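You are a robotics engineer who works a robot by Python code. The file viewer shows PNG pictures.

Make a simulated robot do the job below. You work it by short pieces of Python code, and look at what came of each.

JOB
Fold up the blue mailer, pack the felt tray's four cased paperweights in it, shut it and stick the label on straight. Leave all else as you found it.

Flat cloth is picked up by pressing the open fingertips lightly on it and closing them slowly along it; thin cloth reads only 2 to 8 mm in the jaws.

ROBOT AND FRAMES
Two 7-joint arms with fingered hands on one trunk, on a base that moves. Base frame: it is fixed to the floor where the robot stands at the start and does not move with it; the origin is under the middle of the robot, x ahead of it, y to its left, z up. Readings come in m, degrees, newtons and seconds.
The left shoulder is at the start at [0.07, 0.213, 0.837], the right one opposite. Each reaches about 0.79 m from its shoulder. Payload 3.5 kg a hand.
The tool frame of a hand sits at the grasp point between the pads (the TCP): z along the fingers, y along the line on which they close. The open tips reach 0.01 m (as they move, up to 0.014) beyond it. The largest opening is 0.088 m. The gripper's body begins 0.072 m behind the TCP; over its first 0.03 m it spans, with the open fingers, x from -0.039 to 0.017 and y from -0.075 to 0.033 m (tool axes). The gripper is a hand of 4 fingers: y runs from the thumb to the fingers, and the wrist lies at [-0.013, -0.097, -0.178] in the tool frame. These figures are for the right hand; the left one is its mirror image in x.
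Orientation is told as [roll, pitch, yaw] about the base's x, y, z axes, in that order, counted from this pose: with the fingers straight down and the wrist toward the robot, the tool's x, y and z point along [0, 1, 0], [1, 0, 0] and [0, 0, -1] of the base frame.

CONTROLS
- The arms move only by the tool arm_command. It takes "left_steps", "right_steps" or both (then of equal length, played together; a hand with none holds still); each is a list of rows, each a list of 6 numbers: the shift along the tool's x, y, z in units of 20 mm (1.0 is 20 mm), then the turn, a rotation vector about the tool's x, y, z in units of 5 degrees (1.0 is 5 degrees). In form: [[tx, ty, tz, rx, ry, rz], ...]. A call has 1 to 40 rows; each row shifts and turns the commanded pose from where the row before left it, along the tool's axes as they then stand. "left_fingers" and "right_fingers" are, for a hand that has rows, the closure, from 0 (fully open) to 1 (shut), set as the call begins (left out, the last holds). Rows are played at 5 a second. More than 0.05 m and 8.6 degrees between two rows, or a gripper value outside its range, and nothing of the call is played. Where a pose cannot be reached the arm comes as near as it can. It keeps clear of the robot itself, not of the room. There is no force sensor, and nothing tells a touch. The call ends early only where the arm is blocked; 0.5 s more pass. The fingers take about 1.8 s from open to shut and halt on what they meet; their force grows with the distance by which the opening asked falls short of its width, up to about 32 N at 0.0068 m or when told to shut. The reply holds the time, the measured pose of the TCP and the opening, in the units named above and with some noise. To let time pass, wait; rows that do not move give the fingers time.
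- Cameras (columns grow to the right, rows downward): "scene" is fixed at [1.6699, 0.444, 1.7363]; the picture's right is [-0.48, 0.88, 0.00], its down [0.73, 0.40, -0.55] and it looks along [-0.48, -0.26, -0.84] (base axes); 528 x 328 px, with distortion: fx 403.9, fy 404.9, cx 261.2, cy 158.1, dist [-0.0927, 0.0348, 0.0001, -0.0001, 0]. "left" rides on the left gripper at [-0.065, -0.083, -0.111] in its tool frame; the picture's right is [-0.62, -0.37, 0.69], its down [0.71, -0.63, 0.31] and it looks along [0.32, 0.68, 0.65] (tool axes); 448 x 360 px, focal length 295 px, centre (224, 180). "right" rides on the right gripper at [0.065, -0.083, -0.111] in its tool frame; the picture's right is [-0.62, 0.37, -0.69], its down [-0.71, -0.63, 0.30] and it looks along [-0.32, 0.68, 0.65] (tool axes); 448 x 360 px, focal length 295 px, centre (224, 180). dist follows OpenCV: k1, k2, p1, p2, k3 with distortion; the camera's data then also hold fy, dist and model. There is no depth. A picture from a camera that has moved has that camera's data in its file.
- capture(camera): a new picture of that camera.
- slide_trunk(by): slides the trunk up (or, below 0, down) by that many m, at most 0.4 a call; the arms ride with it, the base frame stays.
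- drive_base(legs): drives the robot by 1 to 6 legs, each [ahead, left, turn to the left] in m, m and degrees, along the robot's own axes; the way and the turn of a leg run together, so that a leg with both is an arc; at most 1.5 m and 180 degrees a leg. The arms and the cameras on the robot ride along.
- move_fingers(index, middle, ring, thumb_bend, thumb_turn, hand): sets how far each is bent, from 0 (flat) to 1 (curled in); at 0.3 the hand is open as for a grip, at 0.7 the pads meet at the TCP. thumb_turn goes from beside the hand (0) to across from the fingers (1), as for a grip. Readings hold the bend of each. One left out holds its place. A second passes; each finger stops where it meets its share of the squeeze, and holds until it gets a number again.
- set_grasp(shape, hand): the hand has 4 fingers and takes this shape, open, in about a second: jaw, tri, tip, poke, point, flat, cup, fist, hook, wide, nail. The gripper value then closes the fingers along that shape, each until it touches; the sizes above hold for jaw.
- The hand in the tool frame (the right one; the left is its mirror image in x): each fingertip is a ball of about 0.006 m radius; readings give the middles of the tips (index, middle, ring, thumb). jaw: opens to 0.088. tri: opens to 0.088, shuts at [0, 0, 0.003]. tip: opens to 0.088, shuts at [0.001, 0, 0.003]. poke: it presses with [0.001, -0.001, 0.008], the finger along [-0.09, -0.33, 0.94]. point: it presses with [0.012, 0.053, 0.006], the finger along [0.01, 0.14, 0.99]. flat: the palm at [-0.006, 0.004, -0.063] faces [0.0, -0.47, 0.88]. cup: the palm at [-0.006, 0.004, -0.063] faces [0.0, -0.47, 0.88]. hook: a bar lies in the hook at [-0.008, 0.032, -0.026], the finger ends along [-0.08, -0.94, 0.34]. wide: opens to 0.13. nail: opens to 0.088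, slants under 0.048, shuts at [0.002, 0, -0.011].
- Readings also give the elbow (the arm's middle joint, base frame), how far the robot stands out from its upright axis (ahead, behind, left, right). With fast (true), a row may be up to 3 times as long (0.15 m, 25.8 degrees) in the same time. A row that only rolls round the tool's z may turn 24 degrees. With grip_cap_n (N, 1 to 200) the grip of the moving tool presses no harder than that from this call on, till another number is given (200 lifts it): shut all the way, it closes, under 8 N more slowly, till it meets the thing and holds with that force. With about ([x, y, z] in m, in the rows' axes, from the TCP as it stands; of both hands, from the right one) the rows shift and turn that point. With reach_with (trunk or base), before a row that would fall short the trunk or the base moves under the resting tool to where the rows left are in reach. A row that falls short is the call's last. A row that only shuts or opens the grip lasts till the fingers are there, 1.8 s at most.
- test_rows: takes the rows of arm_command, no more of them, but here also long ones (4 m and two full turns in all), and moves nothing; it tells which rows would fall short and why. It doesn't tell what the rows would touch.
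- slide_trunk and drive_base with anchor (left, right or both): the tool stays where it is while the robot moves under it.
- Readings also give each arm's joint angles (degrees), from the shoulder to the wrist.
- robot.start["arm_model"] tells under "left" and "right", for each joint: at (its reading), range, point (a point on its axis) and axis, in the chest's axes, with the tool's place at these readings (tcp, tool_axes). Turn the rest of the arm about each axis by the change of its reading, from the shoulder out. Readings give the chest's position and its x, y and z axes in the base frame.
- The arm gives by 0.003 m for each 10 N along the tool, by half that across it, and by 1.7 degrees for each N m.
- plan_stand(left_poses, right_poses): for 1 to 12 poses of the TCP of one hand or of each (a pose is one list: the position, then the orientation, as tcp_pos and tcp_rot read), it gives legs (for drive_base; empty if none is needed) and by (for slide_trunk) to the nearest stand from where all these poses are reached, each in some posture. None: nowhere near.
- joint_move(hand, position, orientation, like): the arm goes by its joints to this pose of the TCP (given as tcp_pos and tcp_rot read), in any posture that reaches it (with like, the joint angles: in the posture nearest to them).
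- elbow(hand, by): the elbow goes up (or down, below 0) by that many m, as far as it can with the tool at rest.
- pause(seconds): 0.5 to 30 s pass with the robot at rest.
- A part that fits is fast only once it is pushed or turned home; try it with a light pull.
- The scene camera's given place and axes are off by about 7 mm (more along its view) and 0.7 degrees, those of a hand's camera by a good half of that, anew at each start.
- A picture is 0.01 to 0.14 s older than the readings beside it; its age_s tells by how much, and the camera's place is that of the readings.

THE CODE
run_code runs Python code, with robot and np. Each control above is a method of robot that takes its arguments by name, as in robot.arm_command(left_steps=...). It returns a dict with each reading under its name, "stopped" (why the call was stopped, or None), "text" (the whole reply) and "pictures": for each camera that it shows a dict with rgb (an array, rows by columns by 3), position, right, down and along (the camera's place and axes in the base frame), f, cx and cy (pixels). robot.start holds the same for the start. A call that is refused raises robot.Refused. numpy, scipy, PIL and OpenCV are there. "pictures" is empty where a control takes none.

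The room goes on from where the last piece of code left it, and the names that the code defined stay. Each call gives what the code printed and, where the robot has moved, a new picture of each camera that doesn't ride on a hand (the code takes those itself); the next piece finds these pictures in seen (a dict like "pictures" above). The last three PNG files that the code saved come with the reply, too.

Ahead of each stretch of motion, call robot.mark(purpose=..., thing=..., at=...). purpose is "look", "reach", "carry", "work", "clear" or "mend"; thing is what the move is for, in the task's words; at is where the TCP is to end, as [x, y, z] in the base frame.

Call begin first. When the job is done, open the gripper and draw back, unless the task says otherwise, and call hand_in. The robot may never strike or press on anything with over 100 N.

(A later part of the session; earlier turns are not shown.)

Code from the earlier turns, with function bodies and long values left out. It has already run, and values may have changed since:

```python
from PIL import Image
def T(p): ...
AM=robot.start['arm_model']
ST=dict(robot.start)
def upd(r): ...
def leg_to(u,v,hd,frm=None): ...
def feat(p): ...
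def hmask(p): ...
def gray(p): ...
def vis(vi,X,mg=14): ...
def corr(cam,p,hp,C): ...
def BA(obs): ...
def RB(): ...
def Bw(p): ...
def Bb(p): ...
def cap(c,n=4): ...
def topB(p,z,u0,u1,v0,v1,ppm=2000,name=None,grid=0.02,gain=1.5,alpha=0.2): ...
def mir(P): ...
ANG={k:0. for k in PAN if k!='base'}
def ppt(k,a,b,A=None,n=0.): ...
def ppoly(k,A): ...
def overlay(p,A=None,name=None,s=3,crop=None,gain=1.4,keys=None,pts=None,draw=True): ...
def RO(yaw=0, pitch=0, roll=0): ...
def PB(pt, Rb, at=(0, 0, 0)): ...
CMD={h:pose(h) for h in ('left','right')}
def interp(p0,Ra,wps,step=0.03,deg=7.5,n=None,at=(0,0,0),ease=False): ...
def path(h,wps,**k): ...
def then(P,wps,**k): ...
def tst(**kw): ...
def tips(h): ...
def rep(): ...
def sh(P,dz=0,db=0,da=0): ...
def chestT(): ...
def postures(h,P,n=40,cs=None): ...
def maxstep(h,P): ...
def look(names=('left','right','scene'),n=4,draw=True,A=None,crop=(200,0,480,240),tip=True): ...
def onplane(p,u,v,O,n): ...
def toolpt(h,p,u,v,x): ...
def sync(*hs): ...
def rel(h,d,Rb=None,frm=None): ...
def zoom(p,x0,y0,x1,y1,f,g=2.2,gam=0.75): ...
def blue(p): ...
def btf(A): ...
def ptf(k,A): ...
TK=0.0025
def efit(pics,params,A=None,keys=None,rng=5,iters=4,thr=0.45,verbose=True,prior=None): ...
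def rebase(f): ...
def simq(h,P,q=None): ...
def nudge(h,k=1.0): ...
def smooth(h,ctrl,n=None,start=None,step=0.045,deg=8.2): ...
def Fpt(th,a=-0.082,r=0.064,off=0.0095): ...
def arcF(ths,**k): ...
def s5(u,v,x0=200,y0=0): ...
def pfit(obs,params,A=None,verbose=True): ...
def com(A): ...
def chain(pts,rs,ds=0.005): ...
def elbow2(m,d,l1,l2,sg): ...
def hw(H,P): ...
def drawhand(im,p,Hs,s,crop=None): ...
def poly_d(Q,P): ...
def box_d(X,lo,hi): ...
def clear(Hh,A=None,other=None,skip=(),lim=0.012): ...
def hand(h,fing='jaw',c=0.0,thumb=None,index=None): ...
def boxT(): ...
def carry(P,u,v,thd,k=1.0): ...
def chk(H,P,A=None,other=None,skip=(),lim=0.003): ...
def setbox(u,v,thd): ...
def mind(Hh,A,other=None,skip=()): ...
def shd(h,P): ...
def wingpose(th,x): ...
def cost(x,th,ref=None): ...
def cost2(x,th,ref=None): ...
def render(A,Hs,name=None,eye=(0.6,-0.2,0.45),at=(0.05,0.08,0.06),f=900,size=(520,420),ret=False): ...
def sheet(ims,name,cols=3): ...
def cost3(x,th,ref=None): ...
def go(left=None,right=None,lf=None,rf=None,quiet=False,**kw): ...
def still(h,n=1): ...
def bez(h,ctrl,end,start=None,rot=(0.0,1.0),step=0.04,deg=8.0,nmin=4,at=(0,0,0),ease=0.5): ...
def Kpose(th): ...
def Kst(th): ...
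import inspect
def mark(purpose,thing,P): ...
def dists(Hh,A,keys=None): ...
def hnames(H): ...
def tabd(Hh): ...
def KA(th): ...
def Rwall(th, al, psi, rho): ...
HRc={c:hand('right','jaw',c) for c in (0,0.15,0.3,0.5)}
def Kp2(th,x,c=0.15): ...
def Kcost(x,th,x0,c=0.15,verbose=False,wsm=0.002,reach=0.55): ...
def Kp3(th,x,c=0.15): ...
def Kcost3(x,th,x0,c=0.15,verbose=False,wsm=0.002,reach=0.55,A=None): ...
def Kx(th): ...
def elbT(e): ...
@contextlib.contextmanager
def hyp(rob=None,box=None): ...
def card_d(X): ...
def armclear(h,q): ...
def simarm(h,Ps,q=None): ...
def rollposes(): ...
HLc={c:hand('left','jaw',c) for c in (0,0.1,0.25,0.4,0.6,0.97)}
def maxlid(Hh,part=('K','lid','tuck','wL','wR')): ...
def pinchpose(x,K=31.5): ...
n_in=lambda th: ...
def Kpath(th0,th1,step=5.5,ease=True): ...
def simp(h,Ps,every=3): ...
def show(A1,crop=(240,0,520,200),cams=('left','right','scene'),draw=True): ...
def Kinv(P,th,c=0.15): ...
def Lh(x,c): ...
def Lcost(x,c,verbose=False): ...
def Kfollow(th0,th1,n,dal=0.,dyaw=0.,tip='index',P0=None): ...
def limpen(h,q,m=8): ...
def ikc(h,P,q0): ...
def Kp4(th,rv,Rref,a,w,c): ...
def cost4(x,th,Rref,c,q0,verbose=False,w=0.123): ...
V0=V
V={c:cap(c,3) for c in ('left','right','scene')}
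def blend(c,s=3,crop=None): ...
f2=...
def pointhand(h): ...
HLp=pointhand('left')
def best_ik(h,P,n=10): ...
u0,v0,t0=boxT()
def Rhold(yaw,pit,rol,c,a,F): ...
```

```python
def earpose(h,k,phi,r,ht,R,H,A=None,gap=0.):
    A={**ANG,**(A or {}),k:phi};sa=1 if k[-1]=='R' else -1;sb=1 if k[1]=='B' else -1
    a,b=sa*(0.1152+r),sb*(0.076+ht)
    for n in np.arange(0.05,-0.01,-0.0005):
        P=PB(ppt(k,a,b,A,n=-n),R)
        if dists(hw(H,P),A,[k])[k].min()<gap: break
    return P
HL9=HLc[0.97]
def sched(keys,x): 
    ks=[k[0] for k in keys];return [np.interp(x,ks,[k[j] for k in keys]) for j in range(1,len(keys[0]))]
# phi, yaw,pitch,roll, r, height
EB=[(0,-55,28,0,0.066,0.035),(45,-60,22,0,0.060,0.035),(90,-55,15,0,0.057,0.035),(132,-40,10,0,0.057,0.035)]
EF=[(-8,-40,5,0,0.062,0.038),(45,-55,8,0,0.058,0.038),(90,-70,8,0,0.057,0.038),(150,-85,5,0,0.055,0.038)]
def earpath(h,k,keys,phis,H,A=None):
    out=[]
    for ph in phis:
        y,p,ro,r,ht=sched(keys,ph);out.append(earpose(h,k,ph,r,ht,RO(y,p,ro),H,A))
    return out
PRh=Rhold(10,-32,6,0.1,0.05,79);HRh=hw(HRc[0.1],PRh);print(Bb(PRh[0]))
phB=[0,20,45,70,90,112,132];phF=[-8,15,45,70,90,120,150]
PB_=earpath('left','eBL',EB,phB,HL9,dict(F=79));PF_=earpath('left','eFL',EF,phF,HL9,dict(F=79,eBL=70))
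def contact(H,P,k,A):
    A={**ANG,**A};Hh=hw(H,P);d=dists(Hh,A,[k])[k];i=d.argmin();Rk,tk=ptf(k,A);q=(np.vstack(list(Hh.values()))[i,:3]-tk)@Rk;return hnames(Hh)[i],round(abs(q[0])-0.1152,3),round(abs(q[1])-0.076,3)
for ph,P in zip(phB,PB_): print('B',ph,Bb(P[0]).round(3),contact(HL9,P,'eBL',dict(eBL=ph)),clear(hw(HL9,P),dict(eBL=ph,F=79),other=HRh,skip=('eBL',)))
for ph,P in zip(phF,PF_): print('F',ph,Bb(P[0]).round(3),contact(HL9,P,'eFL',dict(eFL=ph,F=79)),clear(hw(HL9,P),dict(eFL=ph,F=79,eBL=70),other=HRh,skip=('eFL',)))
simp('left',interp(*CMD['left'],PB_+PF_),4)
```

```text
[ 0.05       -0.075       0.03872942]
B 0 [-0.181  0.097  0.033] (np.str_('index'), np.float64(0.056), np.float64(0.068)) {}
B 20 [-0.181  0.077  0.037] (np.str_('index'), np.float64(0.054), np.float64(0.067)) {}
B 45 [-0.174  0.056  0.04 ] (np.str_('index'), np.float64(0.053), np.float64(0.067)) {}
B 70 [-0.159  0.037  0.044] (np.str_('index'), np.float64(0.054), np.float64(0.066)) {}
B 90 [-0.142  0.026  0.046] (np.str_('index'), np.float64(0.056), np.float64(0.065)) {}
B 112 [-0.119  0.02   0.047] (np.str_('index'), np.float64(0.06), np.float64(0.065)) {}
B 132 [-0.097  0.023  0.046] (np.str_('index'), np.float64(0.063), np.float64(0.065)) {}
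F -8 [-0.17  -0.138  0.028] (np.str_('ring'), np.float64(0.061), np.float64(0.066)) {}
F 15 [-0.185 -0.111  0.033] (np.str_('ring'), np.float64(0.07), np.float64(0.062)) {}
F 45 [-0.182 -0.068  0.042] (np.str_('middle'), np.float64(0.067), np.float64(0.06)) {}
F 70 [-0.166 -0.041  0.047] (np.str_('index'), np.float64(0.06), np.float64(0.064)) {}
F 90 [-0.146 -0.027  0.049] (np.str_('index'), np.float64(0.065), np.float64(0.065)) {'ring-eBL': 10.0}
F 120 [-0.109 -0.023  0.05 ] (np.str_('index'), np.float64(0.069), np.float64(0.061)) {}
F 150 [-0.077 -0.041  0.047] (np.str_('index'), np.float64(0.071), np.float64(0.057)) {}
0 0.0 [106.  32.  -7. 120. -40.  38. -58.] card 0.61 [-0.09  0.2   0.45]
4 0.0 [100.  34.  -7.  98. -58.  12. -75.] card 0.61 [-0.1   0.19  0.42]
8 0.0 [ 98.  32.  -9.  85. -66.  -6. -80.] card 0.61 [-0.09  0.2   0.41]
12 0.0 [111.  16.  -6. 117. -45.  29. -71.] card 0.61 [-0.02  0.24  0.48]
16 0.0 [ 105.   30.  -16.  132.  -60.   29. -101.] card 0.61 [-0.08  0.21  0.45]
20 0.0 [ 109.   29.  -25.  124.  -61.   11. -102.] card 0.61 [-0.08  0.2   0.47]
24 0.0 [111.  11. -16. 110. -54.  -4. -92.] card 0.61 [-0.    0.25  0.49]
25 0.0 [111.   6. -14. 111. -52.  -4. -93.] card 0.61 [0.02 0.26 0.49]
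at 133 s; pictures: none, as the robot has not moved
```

```python
EF=[(-8,-35,15,0,0.048,0.038),(45,-55,24,0,0.046,0.038),(90,-75,24,0,0.046,0.036),(150,-92,15,0,0.036,0.036)]
EB=[(0,-55,30,0,0.062,0.033),(45,-60,26,0,0.056,0.033),(90,-58,22,0,0.052,0.033),(132,-45,18,0,0.048,0.033)]
phB=[0,12,30,52,74,96,116,130];phF=[-8,5,25,48,72,96,120,140,150]
PB_=earpath('left','eBL',EB,phB,HL9,dict(F=79));PF_=earpath('left','eFL',EF,phF,HL9,dict(F=79,eBL=70))
for ph,P in zip(phB,PB_): print('B',ph,Bb(P[0]).round(3),contact(HL9,P,'eBL',dict(eBL=ph)),clear(hw(HL9,P),dict(eBL=ph,F=79),other=HRh,skip=('eBL',)))
for ph,P in zip(phF,PF_): print('F',ph,Bb(P[0]).round(3),contact(HL9,P,'eFL',dict(eFL=ph,F=79)),clear(hw(HL9,P),dict(eFL=ph,F=79,eBL=70),other=HRh,skip=('eFL',)))
# way in for both hands
PRd=rel('right',[0,0,-0.0065],frm=PRh)
PRi=bez('right',[[0.2,0.02,0.15],[0.07,-0.11,0.19],[0.052,-0.095,0.09]],PRd,rot=(0.1,0.8),step=0.04)
print(len(PRi),chk(HRc[0.1],PRi[3:],skip=('base','table'),lim=0.01),chk(HRc[0.6],PRi[:4],lim=0.01));simp('right',PRi,5)
PLpre=rel('left',[-0.012,0.014,0.0],frm=PB_[0])
PLi=bez('left',[[-0.19,-0.03,0.05],[-0.26,0.05,0.055],[-0.235,0.125,0.04]],PLpre,rot=(0.1,0.8),step=0.03)
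print(len(PLi),chk(HLc[0.4],PLi[1:4],lim=0.01),chk(HLc[0.7],PLi[4:7],lim=0.01),chk(HL9,PLi[6:],lim=0.01));simp('left',PLi+PB_+interp(*PB_[-1],PF_),5)
```

```text
B 0 [-0.177  0.098  0.031] (np.str_('index'), np.float64(0.055), np.float64(0.07)) {}
B 12 [-0.178  0.087  0.033] (np.str_('index'), np.float64(0.054), np.float64(0.07)) {}
B 30 [-0.176  0.071  0.036] (np.str_('index'), np.float64(0.053), np.float64(0.069)) {}
B 52 [-0.167  0.052  0.039] (np.str_('index'), np.float64(0.051), np.float64(0.065)) {}
B 74 [-0.153  0.038  0.042] (np.str_('index'), np.float64(0.053), np.float64(0.065)) {}
B 96 [-0.134  0.029  0.043] (np.str_('index'), np.float64(0.055), np.float64(0.065)) {}
B 116 [-0.115  0.028  0.043] (np.str_('index'), np.float64(0.055), np.float64(0.065)) {}
B 130 [-0.101  0.031  0.043] (np.str_('index'), np.float64(0.056), np.float64(0.064)) {}
F -8 [-0.157 -0.133  0.029] (np.str_('ring'), np.float64(0.053), np.float64(0.065)) {}
F 5 [-0.166 -0.12   0.031] (np.str_('ring'), np.float64(0.059), np.float64(0.066)) {}
F 25 [-0.172 -0.095  0.036] (np.str_('ring'), np.float64(0.066), np.float64(0.067)) {}
F 48 [-0.167 -0.068  0.041] (np.str_('middle'), np.float64(0.057), np.float64(0.066)) {}
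F 72 [-0.153 -0.048  0.044] (np.str_('index'), np.float64(0.048), np.float64(0.068)) {}
F 96 [-0.134 -0.037  0.046] (np.str_('index'), np.float64(0.051), np.float64(0.068)) {}
F 120 [-0.114 -0.037  0.045] (np.str_('index'), np.float64(0.051), np.float64(0.067)) {}
F 140 [-0.099 -0.044  0.044] (np.str_('index'), np.float64(0.051), np.float64(0.066)) {}
F 150 [-0.093 -0.049  0.043] (np.str_('index'), np.float64(0.051), np.float64(0.066)) {}
12 {'thumb-F': (-8.4, 8)} {'index-wR': (-3.1, 1), 'middle-wR': (4.0, 2), 'ring-wR': (-0.6, 2)}
0 0.0 [100.  27.  24.  68. -24. -50. -42.] card 0.16 [0.6  0.39 0.43]
5 0.0 [130.  15.  20. 118.  -4. -11. -22.] card 0.22 [0.55 0.35 0.57]
10 0.0 [119. -15.  30. 110.  16.  -4.  17.] card 0.22 [0.39 0.33 0.52]
11 0.0 [116. -16.  29. 107.  16.  -3.  16.] card 0.22 [0.39 0.33 0.51]
11 {} {} {}
0 0.0 [110.  31.  -7. 125. -32.  42. -48.] card 0.61 [-0.08  0.2   0.47]
5 0.0 [106.  41. -12.  99. -57.   7. -74.] card 0.61 [-0.12  0.16  0.44]
10 0.0 [ 85.  37.   5.  64. -67. -10. -71.] card 0.61 [-0.1   0.18  0.36]
15 0.0 [100.  32.  -9.  94. -64.  -2. -87.] card 0.61 [-0.09  0.2   0.42]
20 0.0 [102.  31.  -8. 121. -61.  25. -98.] card 0.61 [-0.08  0.21  0.43]
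25 0.0 [  96.   44.  -18.  128.  -74.   13. -120.] card 0.61 [-0.13  0.15  0.4 ]
30 0.0 [102.  27. -15. 101. -67. -14. -99.] card 0.61 [-0.07  0.22  0.43]
32 0.0 [ 105.   15.  -15.  103.  -61.  -16. -101.] card 0.61 [-0.02  0.25  0.45]
at 133 s; pictures: none, as the robot has not moved
```

```python
EF=[(-8,-40,18,15,0.048,0.038),(45,-58,25,12,0.044,0.038),(90,-75,24,5,0.046,0.036),(150,-92,15,0,0.036,0.036)]
PF_=earpath('left','eFL',EF,phF,HL9,dict(F=79,eBL=70))
for ph,P in zip(phF,PF_): print('F',ph,Bb(P[0]).round(3),contact(HL9,P,'eFL',dict(eFL=ph,F=79)),clear(hw(HL9,P),dict(eFL=ph,F=79,eBL=70),other=HRh,skip=('eFL',)))
PRi=bez('right',[[0.25,0.03,0.12],[0.10,-0.13,0.19],[0.052,-0.105,0.09]],PRd,rot=(0.15,0.8),step=0.036)
for i,p in enumerate(PRi):
    H=HRc[[0.6,0.5,0.3,0.15][i] if i<4 else 0.1];Hh=hw(H,p);print(i,Bb(p[0]).round(3),Hh['thumb'][-1,:3].round(3),Hh['middle'][-1,:3].round(3),clear(Hh,lim=0.008))
simp('right',PRi,4)
tst(left=PLi+PB_+interp(*PB_[-1],PF_),right=PRi)
```

```text
F -8 [-0.158 -0.126  0.03 ] (np.str_('ring'), np.float64(0.048), np.float64(0.072)) {}
F 5 [-0.165 -0.114  0.033] (np.str_('ring'), np.float64(0.052), np.float64(0.072)) {}
F 25 [-0.17  -0.092  0.037] (np.str_('ring'), np.float64(0.059), np.float64(0.068)) {}
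F 48 [-0.164 -0.068  0.041] (np.str_('middle'), np.float64(0.051), np.float64(0.068)) {}
F 72 [-0.153 -0.048  0.044] (np.str_('index'), np.float64(0.044), np.float64(0.068)) {}
F 96 [-0.134 -0.036  0.046] (np.str_('index'), np.float64(0.049), np.float64(0.068)) {}
F 120 [-0.115 -0.037  0.046] (np.str_('index'), np.float64(0.05), np.float64(0.067)) {}
F 140 [-0.1   -0.044  0.044] (np.str_('index'), np.float64(0.051), np.float64(0.066)) {}
F 150 [-0.093 -0.049  0.043] (np.str_('index'), np.float64(0.051), np.float64(0.066)) {}
0 [0.217 0.082 0.093] [0.233 0.065 0.089] [0.201 0.097 0.08 ] {}
1 [0.215 0.053 0.106] [0.235 0.034 0.103] [0.195 0.071 0.093] {}
2 [0.204 0.025 0.117] [ 0.231 -0.     0.116] [0.179 0.049 0.103] {}
3 [ 0.189 -0.002  0.126] [ 0.22  -0.032  0.128] [0.16  0.028 0.109] {}
4 [ 0.17  -0.027  0.131] [ 0.201 -0.061  0.138] [0.143 0.006 0.112] {}
5 [ 0.151 -0.047  0.133] [ 0.178 -0.083  0.143] [ 0.129 -0.012  0.111] {}
6 [ 0.134 -0.062  0.132] [ 0.157 -0.1    0.145] [ 0.117 -0.027  0.107] {}
7 [ 0.117 -0.075  0.128] [ 0.136 -0.114  0.144] [ 0.106 -0.039  0.101] {}
8 [ 0.099 -0.086  0.12 ] [ 0.114 -0.126  0.138] [ 0.093 -0.049  0.091] {}
9 [ 0.078 -0.093  0.102] [ 0.087 -0.134  0.122] [ 0.077 -0.057  0.072] {}
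10 [ 0.06  -0.092  0.076] [ 0.067 -0.132  0.097] [ 0.063 -0.056  0.046] {}
11 [ 0.051 -0.082  0.047] [ 0.058 -0.123  0.068] [ 0.054 -0.046  0.017] {'middle-base': 7.9, 'thumb-F': 4.8}
12 [ 0.05  -0.075  0.032] [ 0.057 -0.116  0.053] [ 0.052 -0.039  0.002] {'index-base': -4.5, 'middle-base': -6.2, 'ring-base': -4.4, 'thumb-F': -8.4, 'index-table': -2.0, 'middle-table': -4.0, 'ring-table': -1.9}
0 0.0 [ 99.  28.  24.  66. -24. -51. -43.] card 0.16 [0.6  0.39 0.42]
4 0.0 [125.  25.  13. 111. -13. -21. -39.] card 0.2 [0.6  0.36 0.54]
8 0.0 [132.   1.  27. 125.   7.  -2.   2.] card 0.22 [0.47 0.33 0.59]
12 0.0 [116. -16.  28. 107.  15.  -3.  17.] card 0.22 [0.38 0.33 0.51]
every row is in reach
at 133 s; pictures: scene
```

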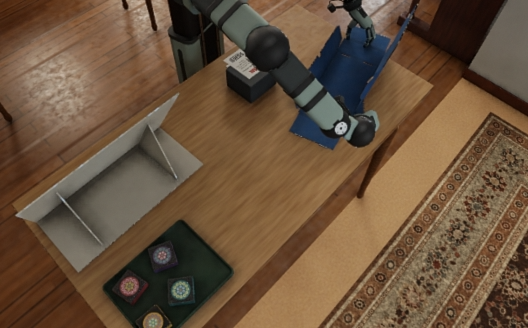

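```python
PRi2=PRi[:-1]+interp(*PRi[-2],[PRd],n=2)
mark('reach','blue mailer ears',PLi)
go(left=PLi,right=PRi2,lf=0.97,rf=0.1,quiet=True)
V={c:cap(c,3) for c in ('left','right','scene')}
rep()
f2=efit([V['scene'],V['left'],V['right']],['K','lid','F','eBR','eBL','eFL','da','db','dth'],A={'F':78},rng=4)
show({**ANG,**f2})
```

```text
left tcp [-0.1909  0.1089  0.032 ] err mm [-1.7 -3.5  1.2] deg [ 0.4  0.2 -0.3] gap 0.0036 bend [0.7, 0.69, 0.69, 0.69, 1.0] 
   tips [[-181.8, 108.9, 31.9], [-189.4, 121.1, 33.1], [-198.2, 131.5, 36.6], [-196.7, 105.2, 26.4]] q [85.2, 36.8, 4.2, 65.1, -67.5, -9.4, -71.5] elbow [-0.33 -0.11  0.36]
right tcp [ 0.0487 -0.0766  0.0347] err mm [-1.3 -1.6  2.5] deg [1.5 0.2 0.4] gap 0.0764 bend [0.37, 0.39, 0.38, 0.34, 0.98] 
   tips [[38.1, -44.8, 10.3], [52.3, -43.0, 11.5], [65.0, -37.8, 10.8], [57.0, -119.2, 58.8]] q [114.0, -11.8, 33.6, 108.2, 22.6, 0.2, 13.5] elbow [ 0.19 -0.09  0.5 ]
t 136.0 chest z 1.1853
{'K': (78.1, 0.4), 'lid': (3.4, 0.7), 'F': (92.4, 0.5), 'eBR': (-19.9, 1.1), 'eBL': (24.9, 3.9), 'eFL': (-8.0, 21.0), 'da': (-2.2, 0.6), 'db': (1.6, 0.3), 'dth': (0.1, 0.1)} n [225, 3, 0] med 0.23
at 136 s; pictures: scene, left.png, right.png, scene.png
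```

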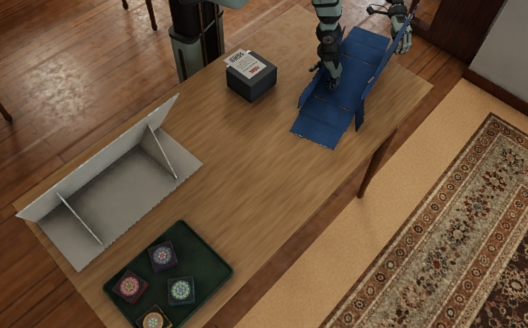

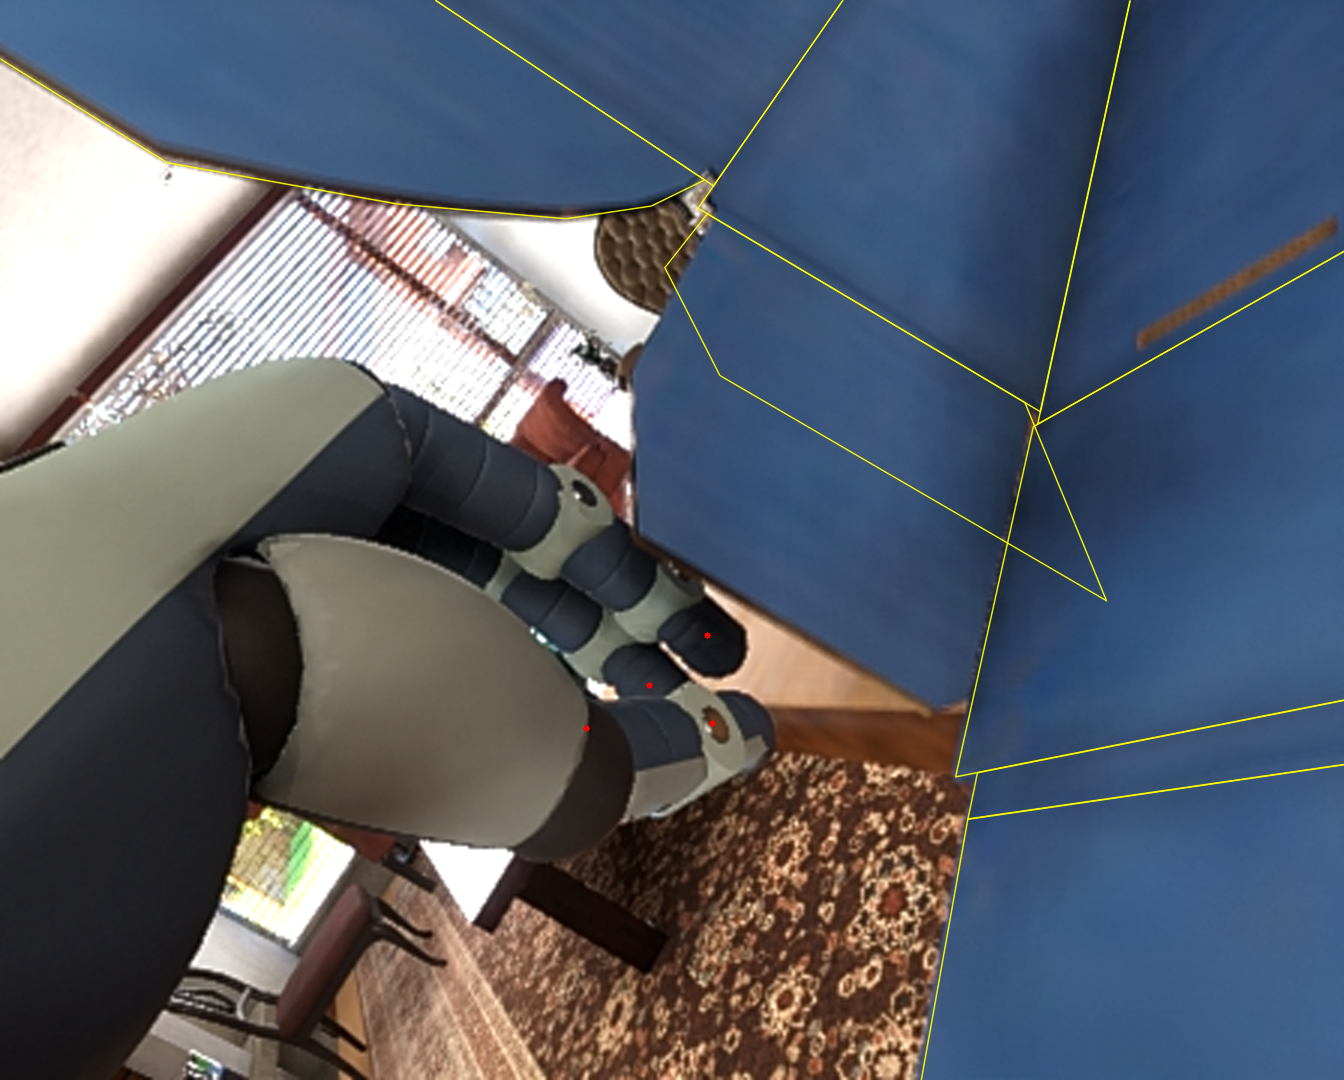

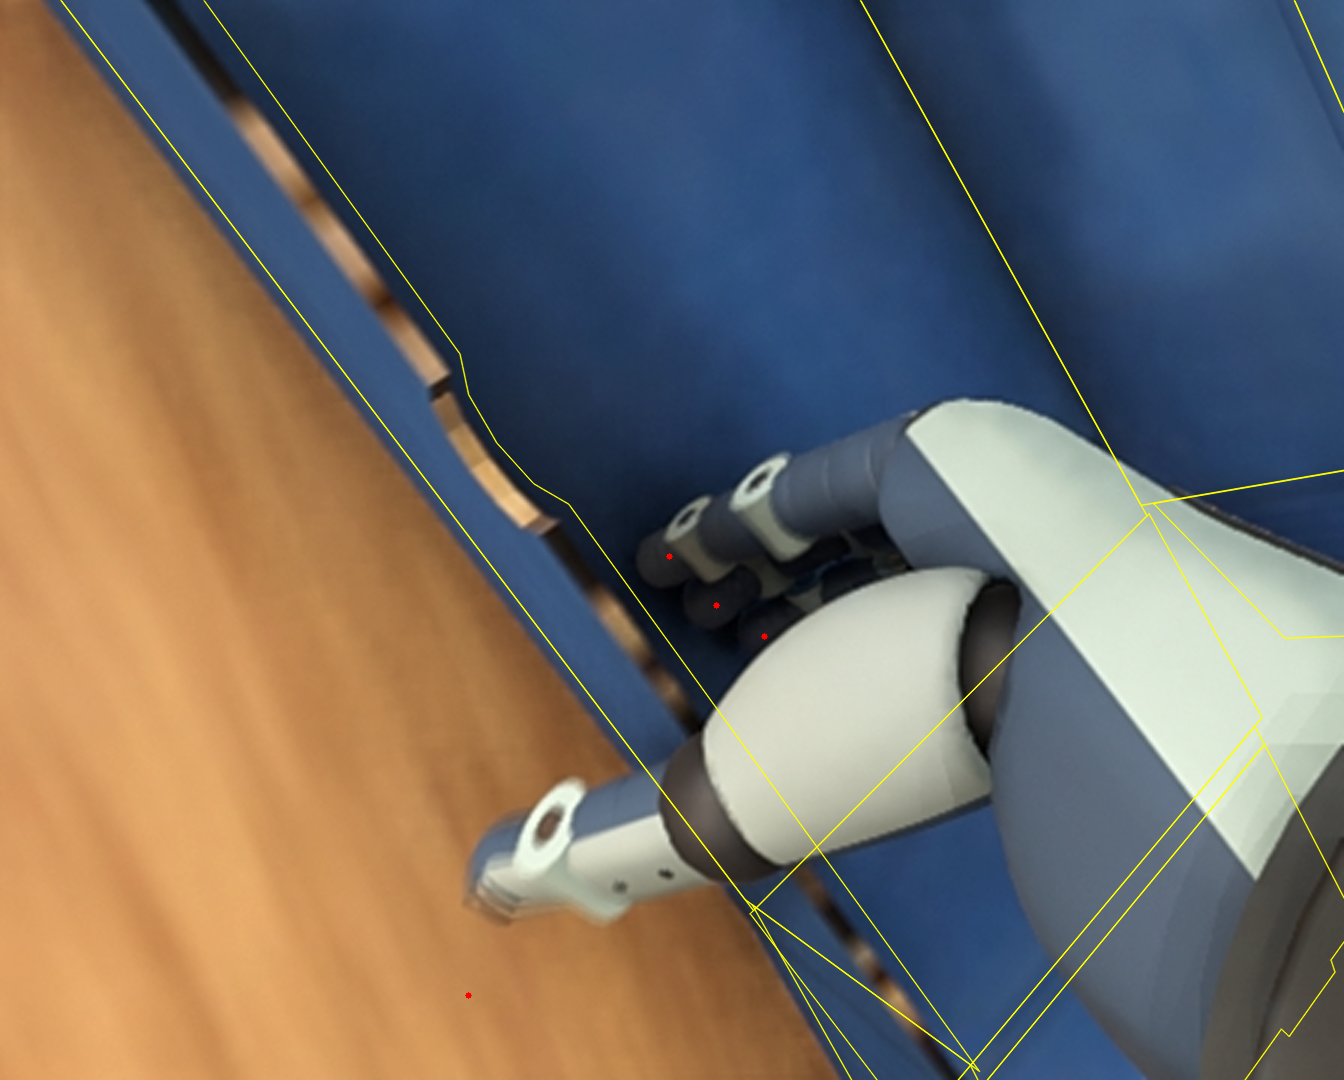

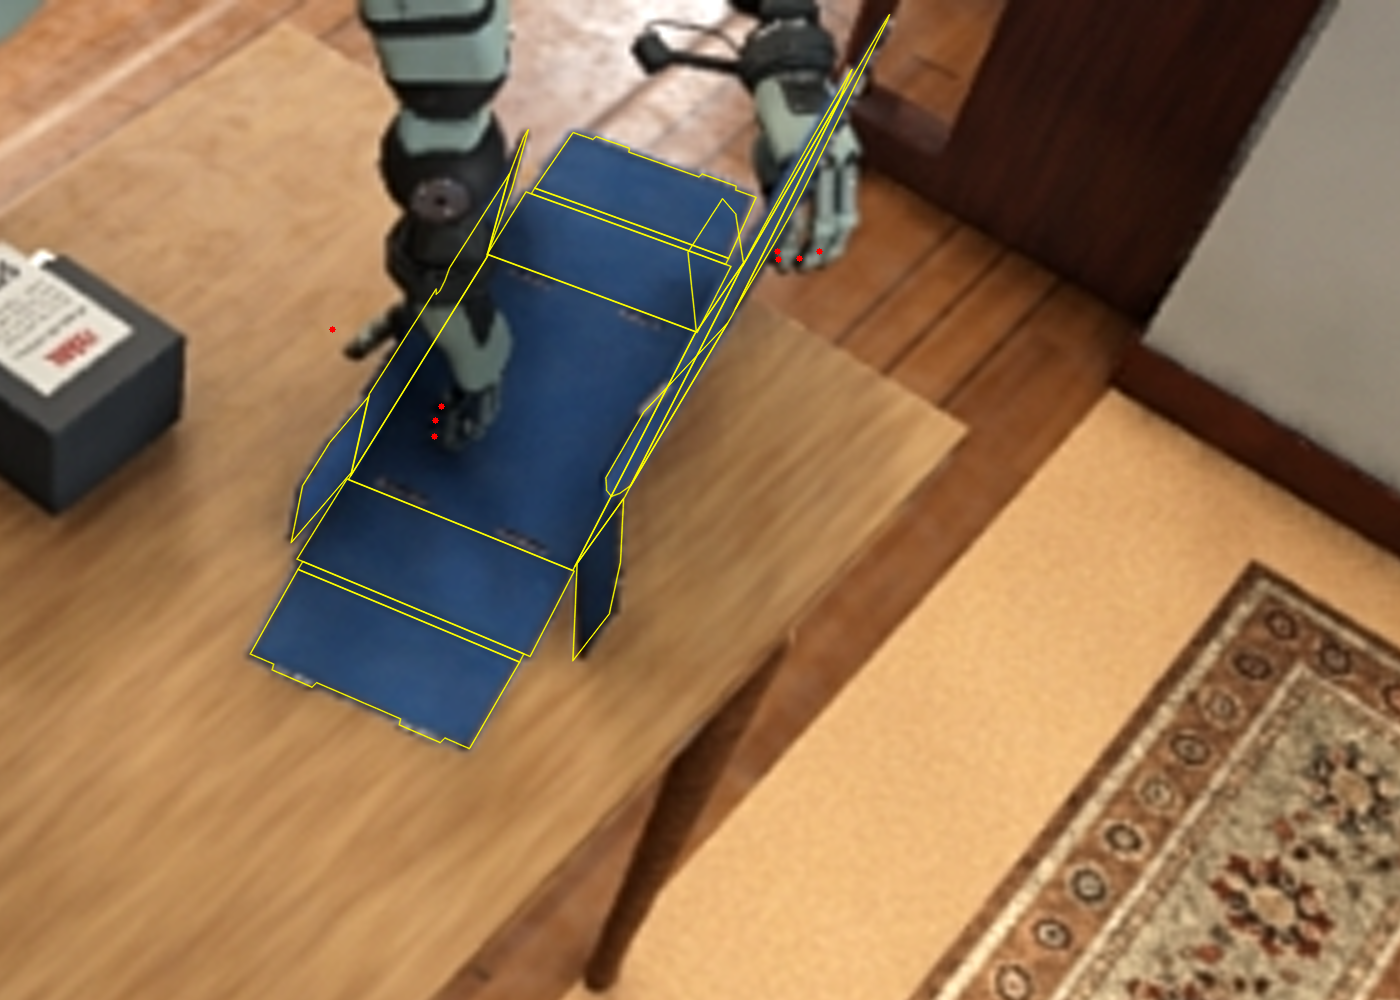

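```python
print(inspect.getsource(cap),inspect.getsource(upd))
r=robot.capture(camera='right');print(r.keys());print(r['text'][:900])
V={c:cap(c,2) for c in ('left','right','scene')}
rep();show({**ANG,'F':90},cams=('right',))
```

```text
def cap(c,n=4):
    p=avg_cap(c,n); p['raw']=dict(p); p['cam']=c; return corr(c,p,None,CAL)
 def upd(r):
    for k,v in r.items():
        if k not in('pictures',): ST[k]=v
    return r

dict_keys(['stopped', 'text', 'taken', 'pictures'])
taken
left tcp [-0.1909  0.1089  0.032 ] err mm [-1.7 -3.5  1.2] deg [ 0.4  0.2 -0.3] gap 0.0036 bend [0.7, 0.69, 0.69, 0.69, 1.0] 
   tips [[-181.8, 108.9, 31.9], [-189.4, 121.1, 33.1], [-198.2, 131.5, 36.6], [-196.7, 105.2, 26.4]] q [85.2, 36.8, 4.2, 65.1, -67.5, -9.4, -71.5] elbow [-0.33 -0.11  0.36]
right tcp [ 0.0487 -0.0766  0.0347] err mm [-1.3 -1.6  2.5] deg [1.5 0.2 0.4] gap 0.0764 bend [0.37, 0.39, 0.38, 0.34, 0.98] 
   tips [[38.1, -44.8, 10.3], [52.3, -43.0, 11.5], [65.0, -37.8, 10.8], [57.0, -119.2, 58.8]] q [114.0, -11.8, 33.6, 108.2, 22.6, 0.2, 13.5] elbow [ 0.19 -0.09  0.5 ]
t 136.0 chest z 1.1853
at 136 s; pictures: right.png
```

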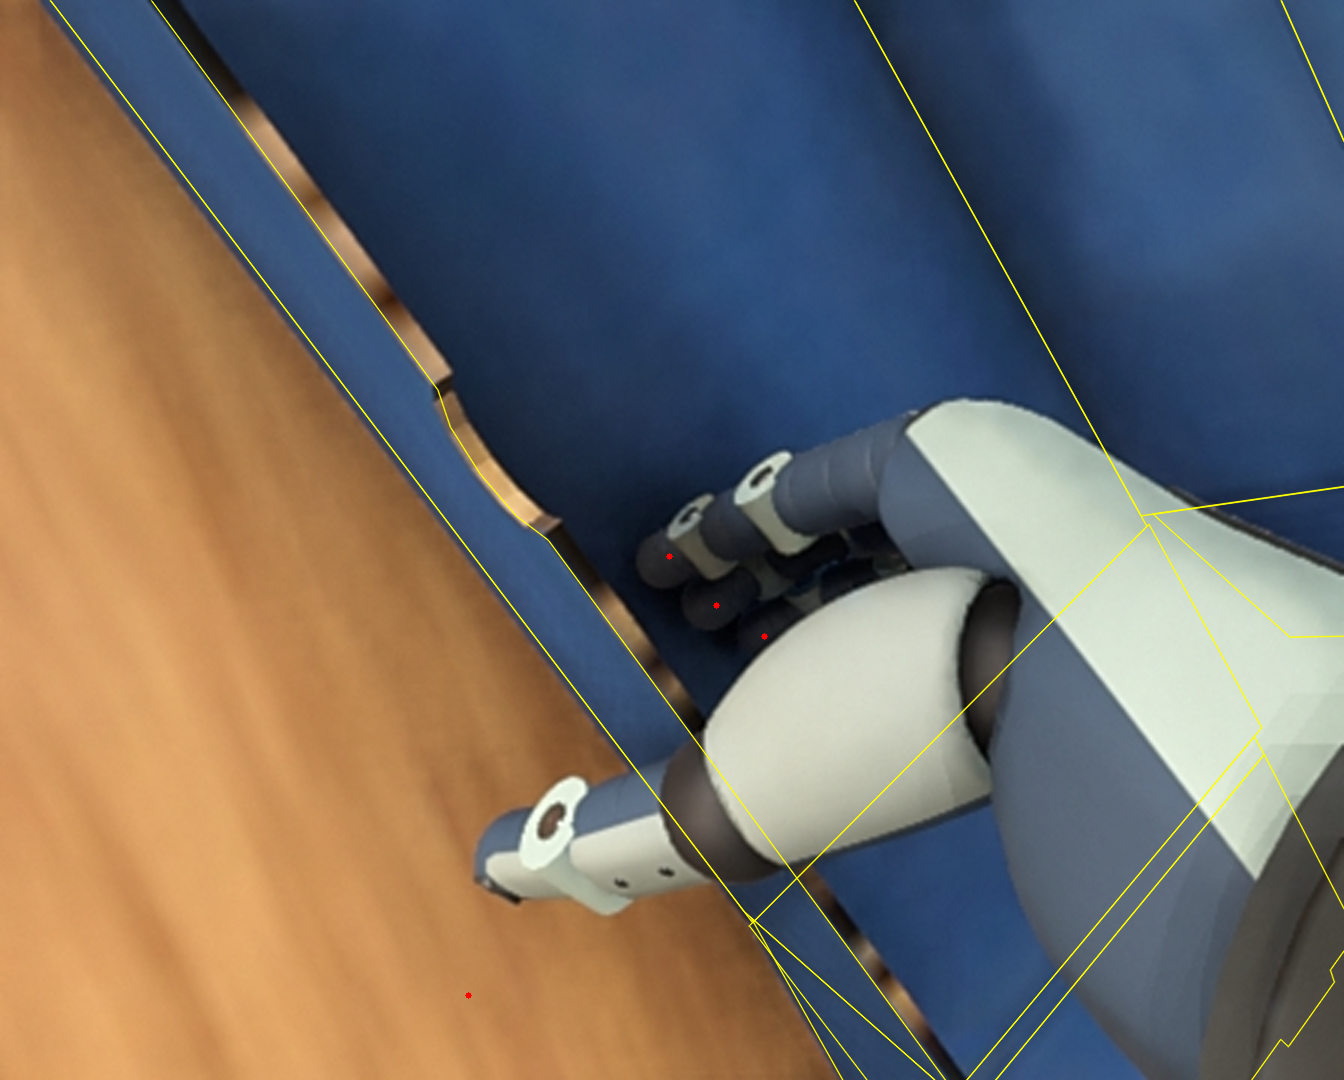

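```python
r=upd(robot.pause(seconds=0.5));print(r['text']);rep()
```

```text
time_s: 136.8
left_tcp_pos: [0.5257, 0.3578, 0.8096]
left_tcp_rot: [0.3, -30.1, 35.0]
left_finger_gap: 0.0036
left_shape: jaw
left_bend: [0.7, 0.69, 0.69, 0.69, 1.0]
left_fingertips: [[-0.0052, 0.0065, 0.0038], [0.0092, 0.0076, 0.0032], [0.0227, 0.0082, -0.0004], [0.0002, -0.0087, 0.0014]]
left_joint angles: [85.6, 36.8, 4.0, 65.7, -67.6, -9.2, -71.8]
left_elbow: [0.3875, 0.1311, 1.1381]
right_tcp_pos: [0.7662, 0.174, 0.8101]
right_tcp_rot: [6.0, 30.7, 100.8]
right_finger_gap: 0.0683
right_shape: jaw
right_bend: [0.44, 0.44, 0.45, 0.36, 0.98]
right_fingertips: [[0.005, 0.0339, 0.004], [-0.0088, 0.0351, 0.0027], [-0.0231, 0.0342, 0.0003], [0.0003, -0.039, 0.0043]]
right_joint angles: [113.6, -11.8, 33.4, 108.0, 22.5, 0.4, 13.5]
right_elbow: [0.9163, 0.1593, 1.2779]
trunk travel left (down, up): [-0.749, 0.091]
robot x, y, heading: [0.774, -0.1772, 89.3]
stands out: [0.572, 0.265, 0.512, 0.274]
chest position: [0.7719, -0.1752, 1.1851]
chest axes: [[0.0123, 0.9999, -0.0028], [-0.9999, 0.0123, -0.0017], [-0.0017, 0.0028, 1.0]]
left tcp [-0.1909  0.1103  0.0306] err mm [-1.7 -2.1 -0.2] deg [ 0.3  0.1 -0.3] gap 0.0036 bend [0.7, 0.69, 0.69, 0.69, 1.0] 
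   tips [[-181.7, 110.3, 30.5], [-189.4, 122.5, 31.7], [-198.2, 132.9, 35.2], [-196.6, 106.6, 25.0]] q [85.6, 36.8, 4.0, 65.7, -67.6, -9.2, -71.8] elbow [-0.33 -0.12  0.36]
right tcp [ 0.0482 -0.0752  0.0311] err mm [-1.8 -0.2 -1.1] deg [1.3 0.2 0.4] gap 0.0683 bend [0.44, 0.44, 0.45, 0.36, 0.98] 
   tips [[38.0, -49.3, 10.8], [51.5, -45.8, 10.1], [65.8, -43.5, 11.3], [53.9, -110.5, 47.4]] q [113.6, -11.8, 33.4, 108.0, 22.5, 0.4, 13.5] elbow [ 0.2  -0.09  0.5 ]
t 136.8 chest z 1.1851
at 137 s; pictures: scene
```

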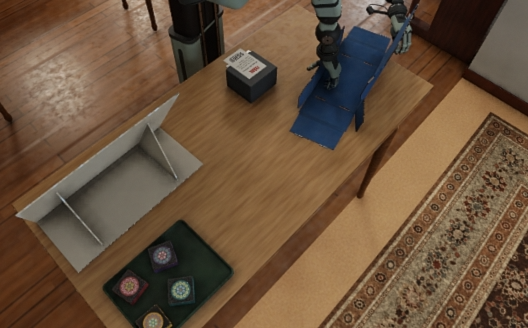

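```python
PR1=PB([0.045,-0.074,0.040],RO(6,-25,6))
mark('mend','blue mailer',PR1)
go(right=path('right',[PR1],n=2),quiet=True)
r=upd(robot.move_fingers(index=0.2,middle=0.2,ring=0.2,thumb_bend=0.3,hand='right'));rep()
print(ST['right_fingertips'])
zt=tips('right')[:3,2].min()-0.0095;print('gap',zt)
PR2=rel('right',[0,0,-(max(zt,0)+0.0055)])
go(right=path('right',[PR2],n=2))
V={c:cap(c,3) for c in ('left','right','scene')}
f2=efit([V['scene'],V['left'],V['right']],['K','lid','F','eBR','da','db','dth'],A={'F':78},rng=5)
show({**ANG,**f2})
```

```text
left tcp [-0.1907  0.1102  0.0306] err mm [-1.5 -2.2 -0.2] deg [ 0.3  0.1 -0.3] gap 0.0036 bend [0.7, 0.69, 0.69, 0.69, 1.0] 
   tips [[-181.5, 110.2, 30.5], [-189.2, 122.4, 31.7], [-198.0, 132.8, 35.2], [-196.4, 106.5, 25.0]] q [85.3, 36.8, 4.1, 65.5, -67.6, -9.2, -71.8] elbow [-0.33 -0.12  0.36]
right tcp [ 0.0455 -0.0762  0.0366] err mm [ 0.5 -2.2 -3.4] deg [1.1 0.  0.2] gap 0.0969 bend [0.2, 0.14, 0.2, 0.34, 0.99] 
   tips [[32.5, -20.3, 15.3], [48.1, -8.0, 9.1], [64.1, -16.0, 14.0], [52.1, -122.5, 55.9]] q [113.4, -10.8, 37.6, 113.3, 29.3, 11.2, 19.8] elbow [ 0.2  -0.09  0.5 ]
t 139.8 chest z 1.1867
[[0.0073, 0.0607, -0.0029], [-0.0096, 0.0729, -0.0032], [-0.0245, 0.0621, -0.0053], [-0.0017, -0.0505, 0.0011]]
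gap -0.0004268999647220519
left tcp [-0.1906  0.1097  0.0309] err mm [-1.4 -2.7  0.1] deg [ 0.3 -0.  -0.3] gap 0.0036 bend [0.7, 0.69, 0.69, 0.69, 1.0] 
   tips [[-181.5, 109.7, 30.9], [-189.1, 121.9, 32.0], [-197.9, 132.3, 35.5], [-196.3, 106.0, 25.3]] q [85.1, 36.8, 4.3, 65.2, -67.5, -9.3, -71.6] elbow [-0.33 -0.12  0.36]
right tcp [ 0.0452 -0.0752  0.0355] err mm [ 0.2 -1.2  1. ] deg [ 2.1 -0.   0.3] gap 0.0944 bend [0.2, 0.15, 0.2, 0.33, 1.0] 
   tips [[32.1, -19.0, 15.2], [48.6, -7.5, 10.2], [63.7, -14.6, 14.0], [54.0, -119.7, 52.2]] q [113.2, -11.4, 37.4, 113.1, 29.7, 12.2, 20.3] elbow [ 0.2  -0.09  0.5 ]
t 140.6 chest z 1.1865
{'K': (74.7, 0.4), 'lid': (6.3, 0.7), 'F': (80.3, 0.4), 'eBR': (-36.6, 2.7), 'da': (-0.6, 0.6), 'db': (-3.3, 0.1), 'dth': (0.4, 0.1)} n [244, 4, 50] med 0.5
at 141 s; pictures: scene, left.png, right.png, scene.png
```

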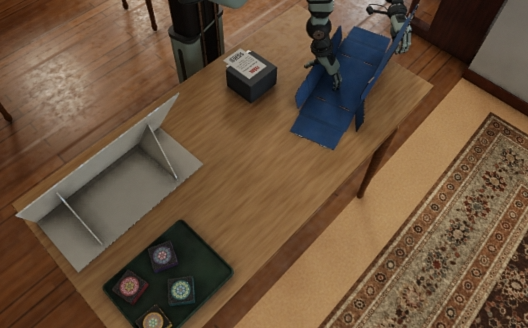

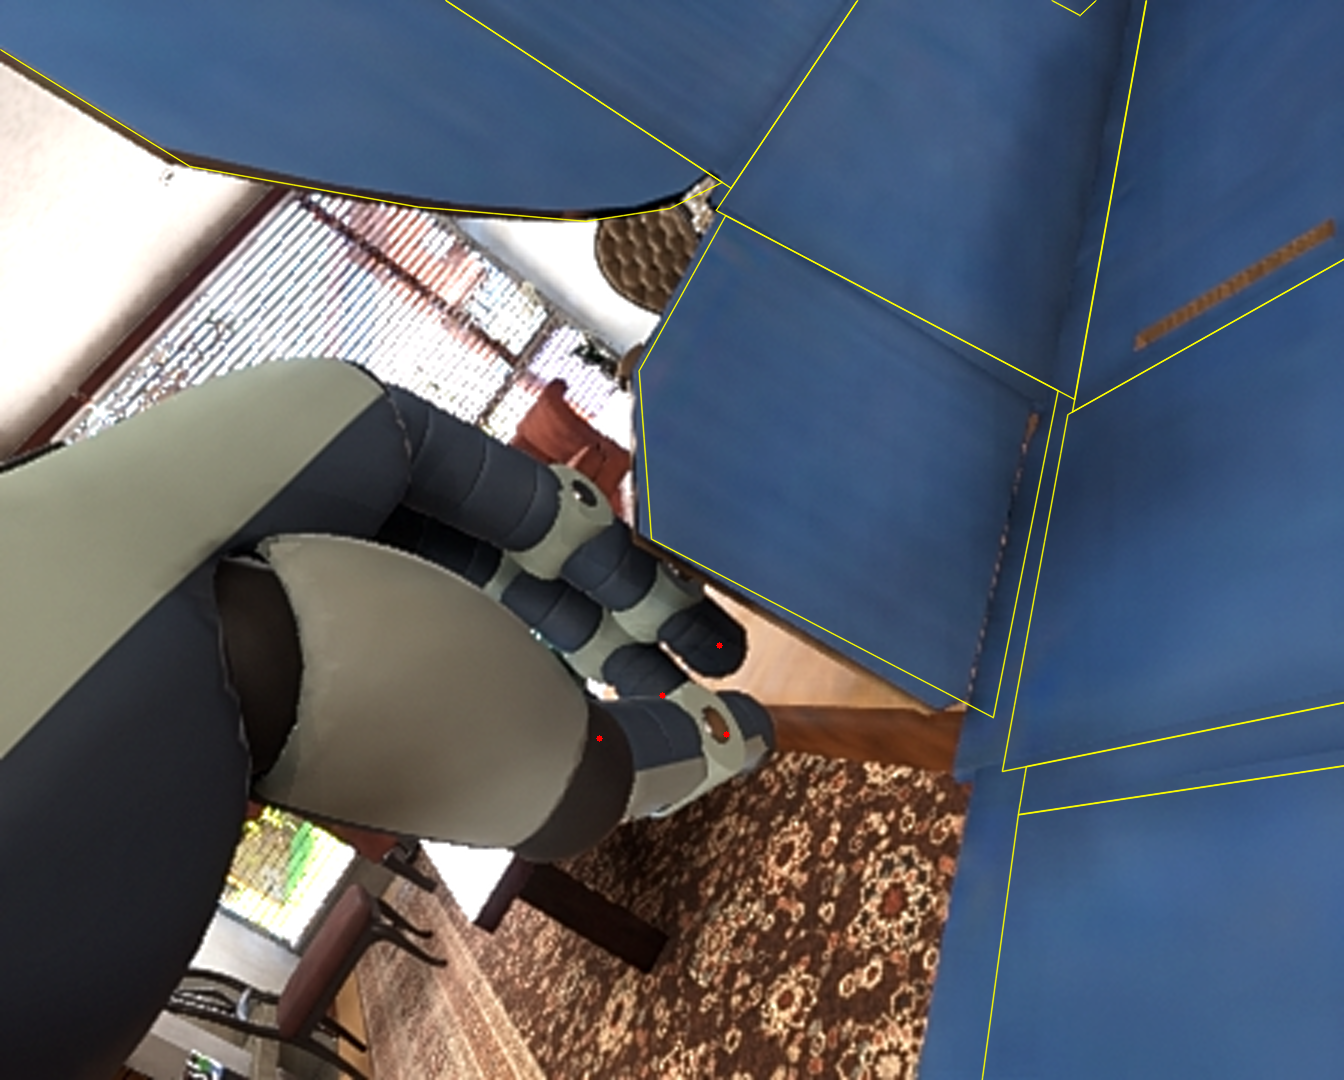

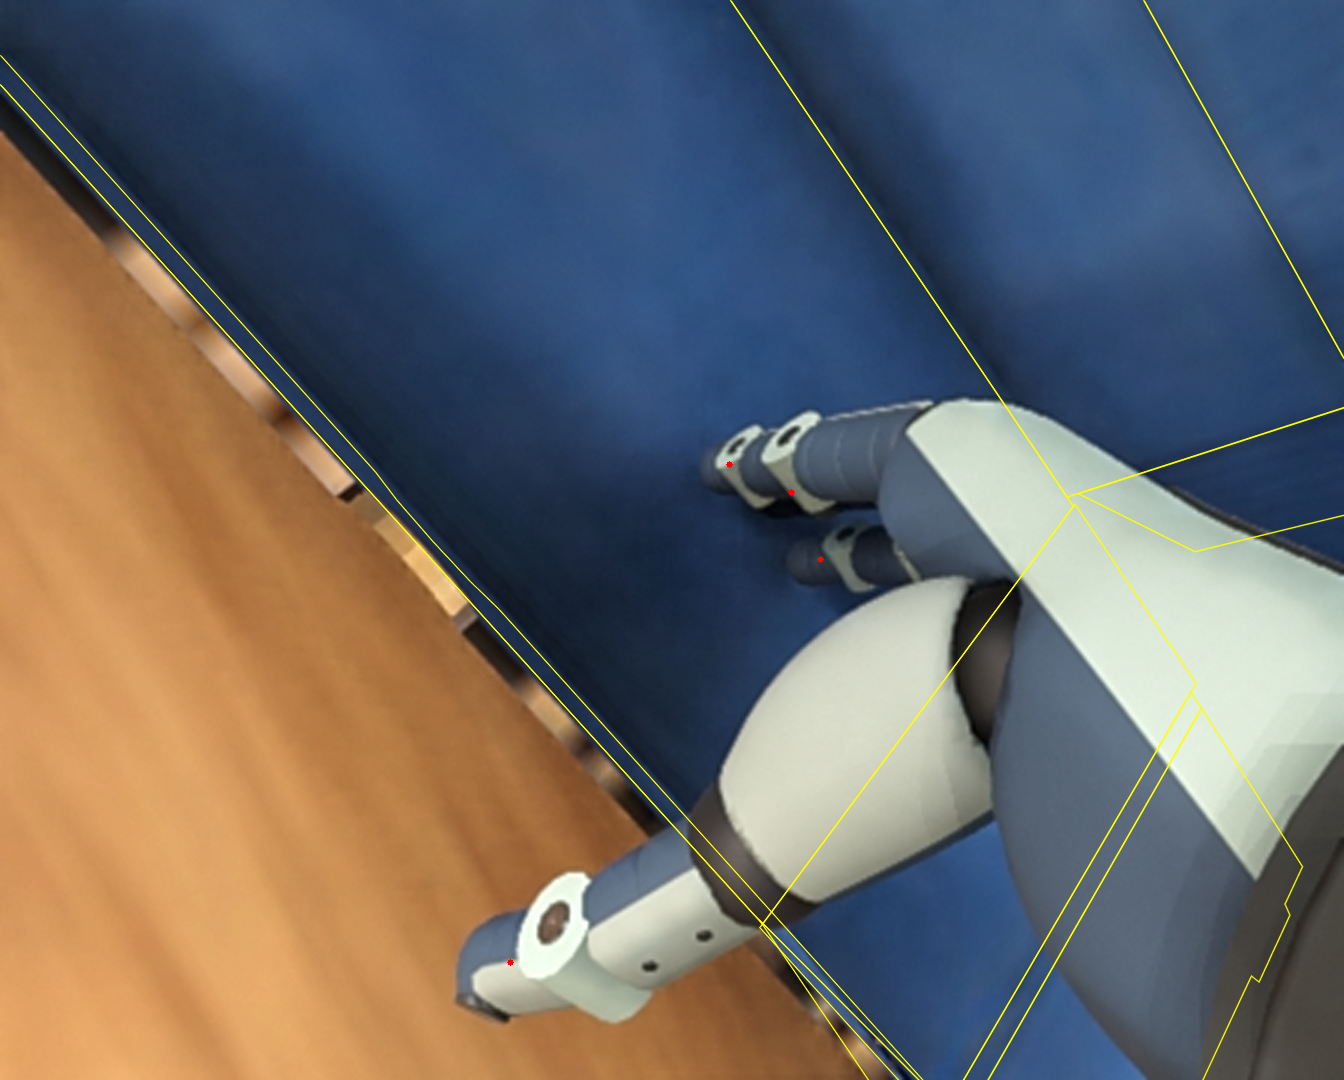

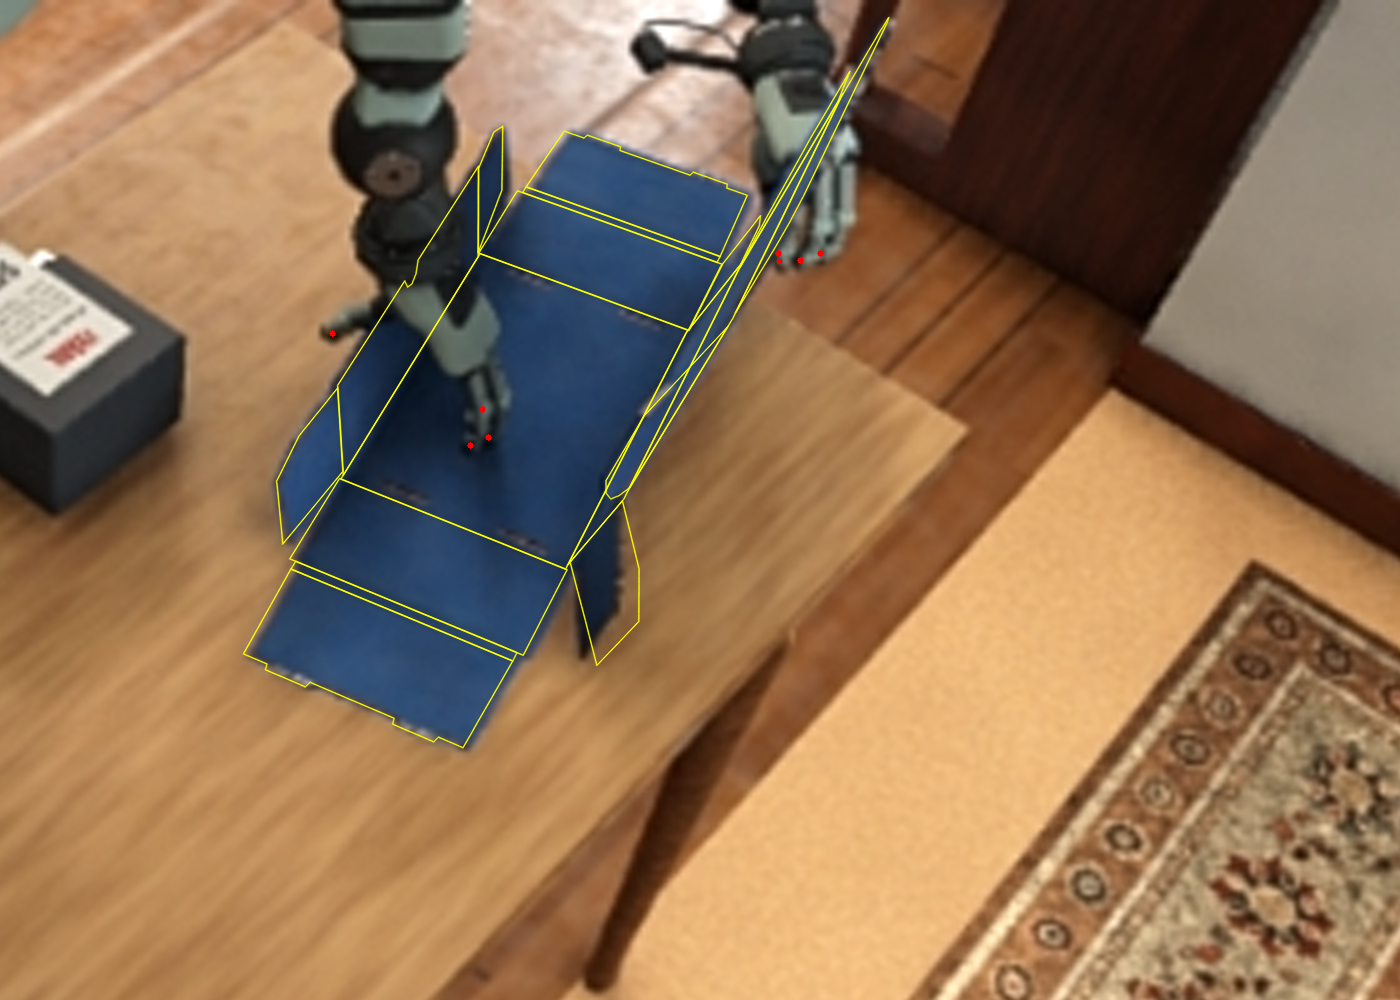

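```python
PLs=path('left',PB_,n=9,ease=True)
PLs=PLs+[PLs[-1]]
Pret=interp(*PB_[-1],PB_[-2:2:-1],n=4)
PFpre=rel('left',[-0.004,-0.016,0.002],frm=PF_[0])
Ptr=bez('left',[[-0.215,0.0,0.05],[-0.245,-0.11,0.045],[-0.2,-0.16,0.035]],PFpre,start=Pret[-1],step=0.036)
w=chk(HL9,Ptr[1:],A=dict(F=78,eBL=60),other=hw(HRc[0],CMD['right']),lim=0.01);print(w,len(Ptr))
PLall=PLs+Pret+Ptr
if all(v[0]>0.002 for v in w.values()) and tst(left=PLall):
    mark('work','blue mailer back left ear',PB_)
    go(left=PLs,right=[rel('right',[0,0,-0.002])],quiet=True)
    Vs={c:cap(c,1) for c in ('left','scene')}
    mark('reach','blue mailer front left ear',Ptr)
    go(left=Pret+Ptr,quiet=True)
    V={c:cap(c,3) for c in ('left','right','scene')}
    rep();print(ST['right_bend'])
    overlay(Vs['left'],{**ANG,'F':79,'eBL':130},name='during.png',s=2)
    show({**ANG,'F':79,'eBL':70},cams=('left','scene'))
```

```text
{'index-eFL': (6.6, 4)} 9
every row is in reach
left tcp [-0.1633 -0.1437  0.0328] err mm [-1.7 -1.9  0.5] deg [ 0.  -0.1 -0.1] gap 0.0022 bend [0.68, 0.68, 0.69, 0.69, 1.0] 
   tips [[-155.3, -139.4, 29.4], [-165.1, -131.0, 33.7], [-176.2, -125.2, 41.3], [-168.0, -148.3, 28.2]] q [65.7, 66.0, 15.0, 138.3, -74.6, 21.2, -162.6] elbow [-0.42 -0.24  0.33]
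right tcp [ 0.0457 -0.0748  0.0358] err mm [ 0.7 -0.8  3.3] deg [ 2.7 -0.1  0.1] gap 0.0943 bend [0.2, 0.16, 0.2, 0.08, 1.0] 
   tips [[32.8, -18.3, 16.1], [49.0, -10.1, 10.4], [64.4, -14.0, 14.9], [56.7, -117.7, 53.6]] q [113.1, -11.6, 37.3, 113.0, 29.8, 12.7, 20.3] elbow [ 0.2  -0.09  0.5 ]
t 146.6 chest z 1.1864
[0.2, 0.16, 0.2, 0.08, 1.0]
at 147 s; pictures: scene, during.png, left.png, scene.png
```

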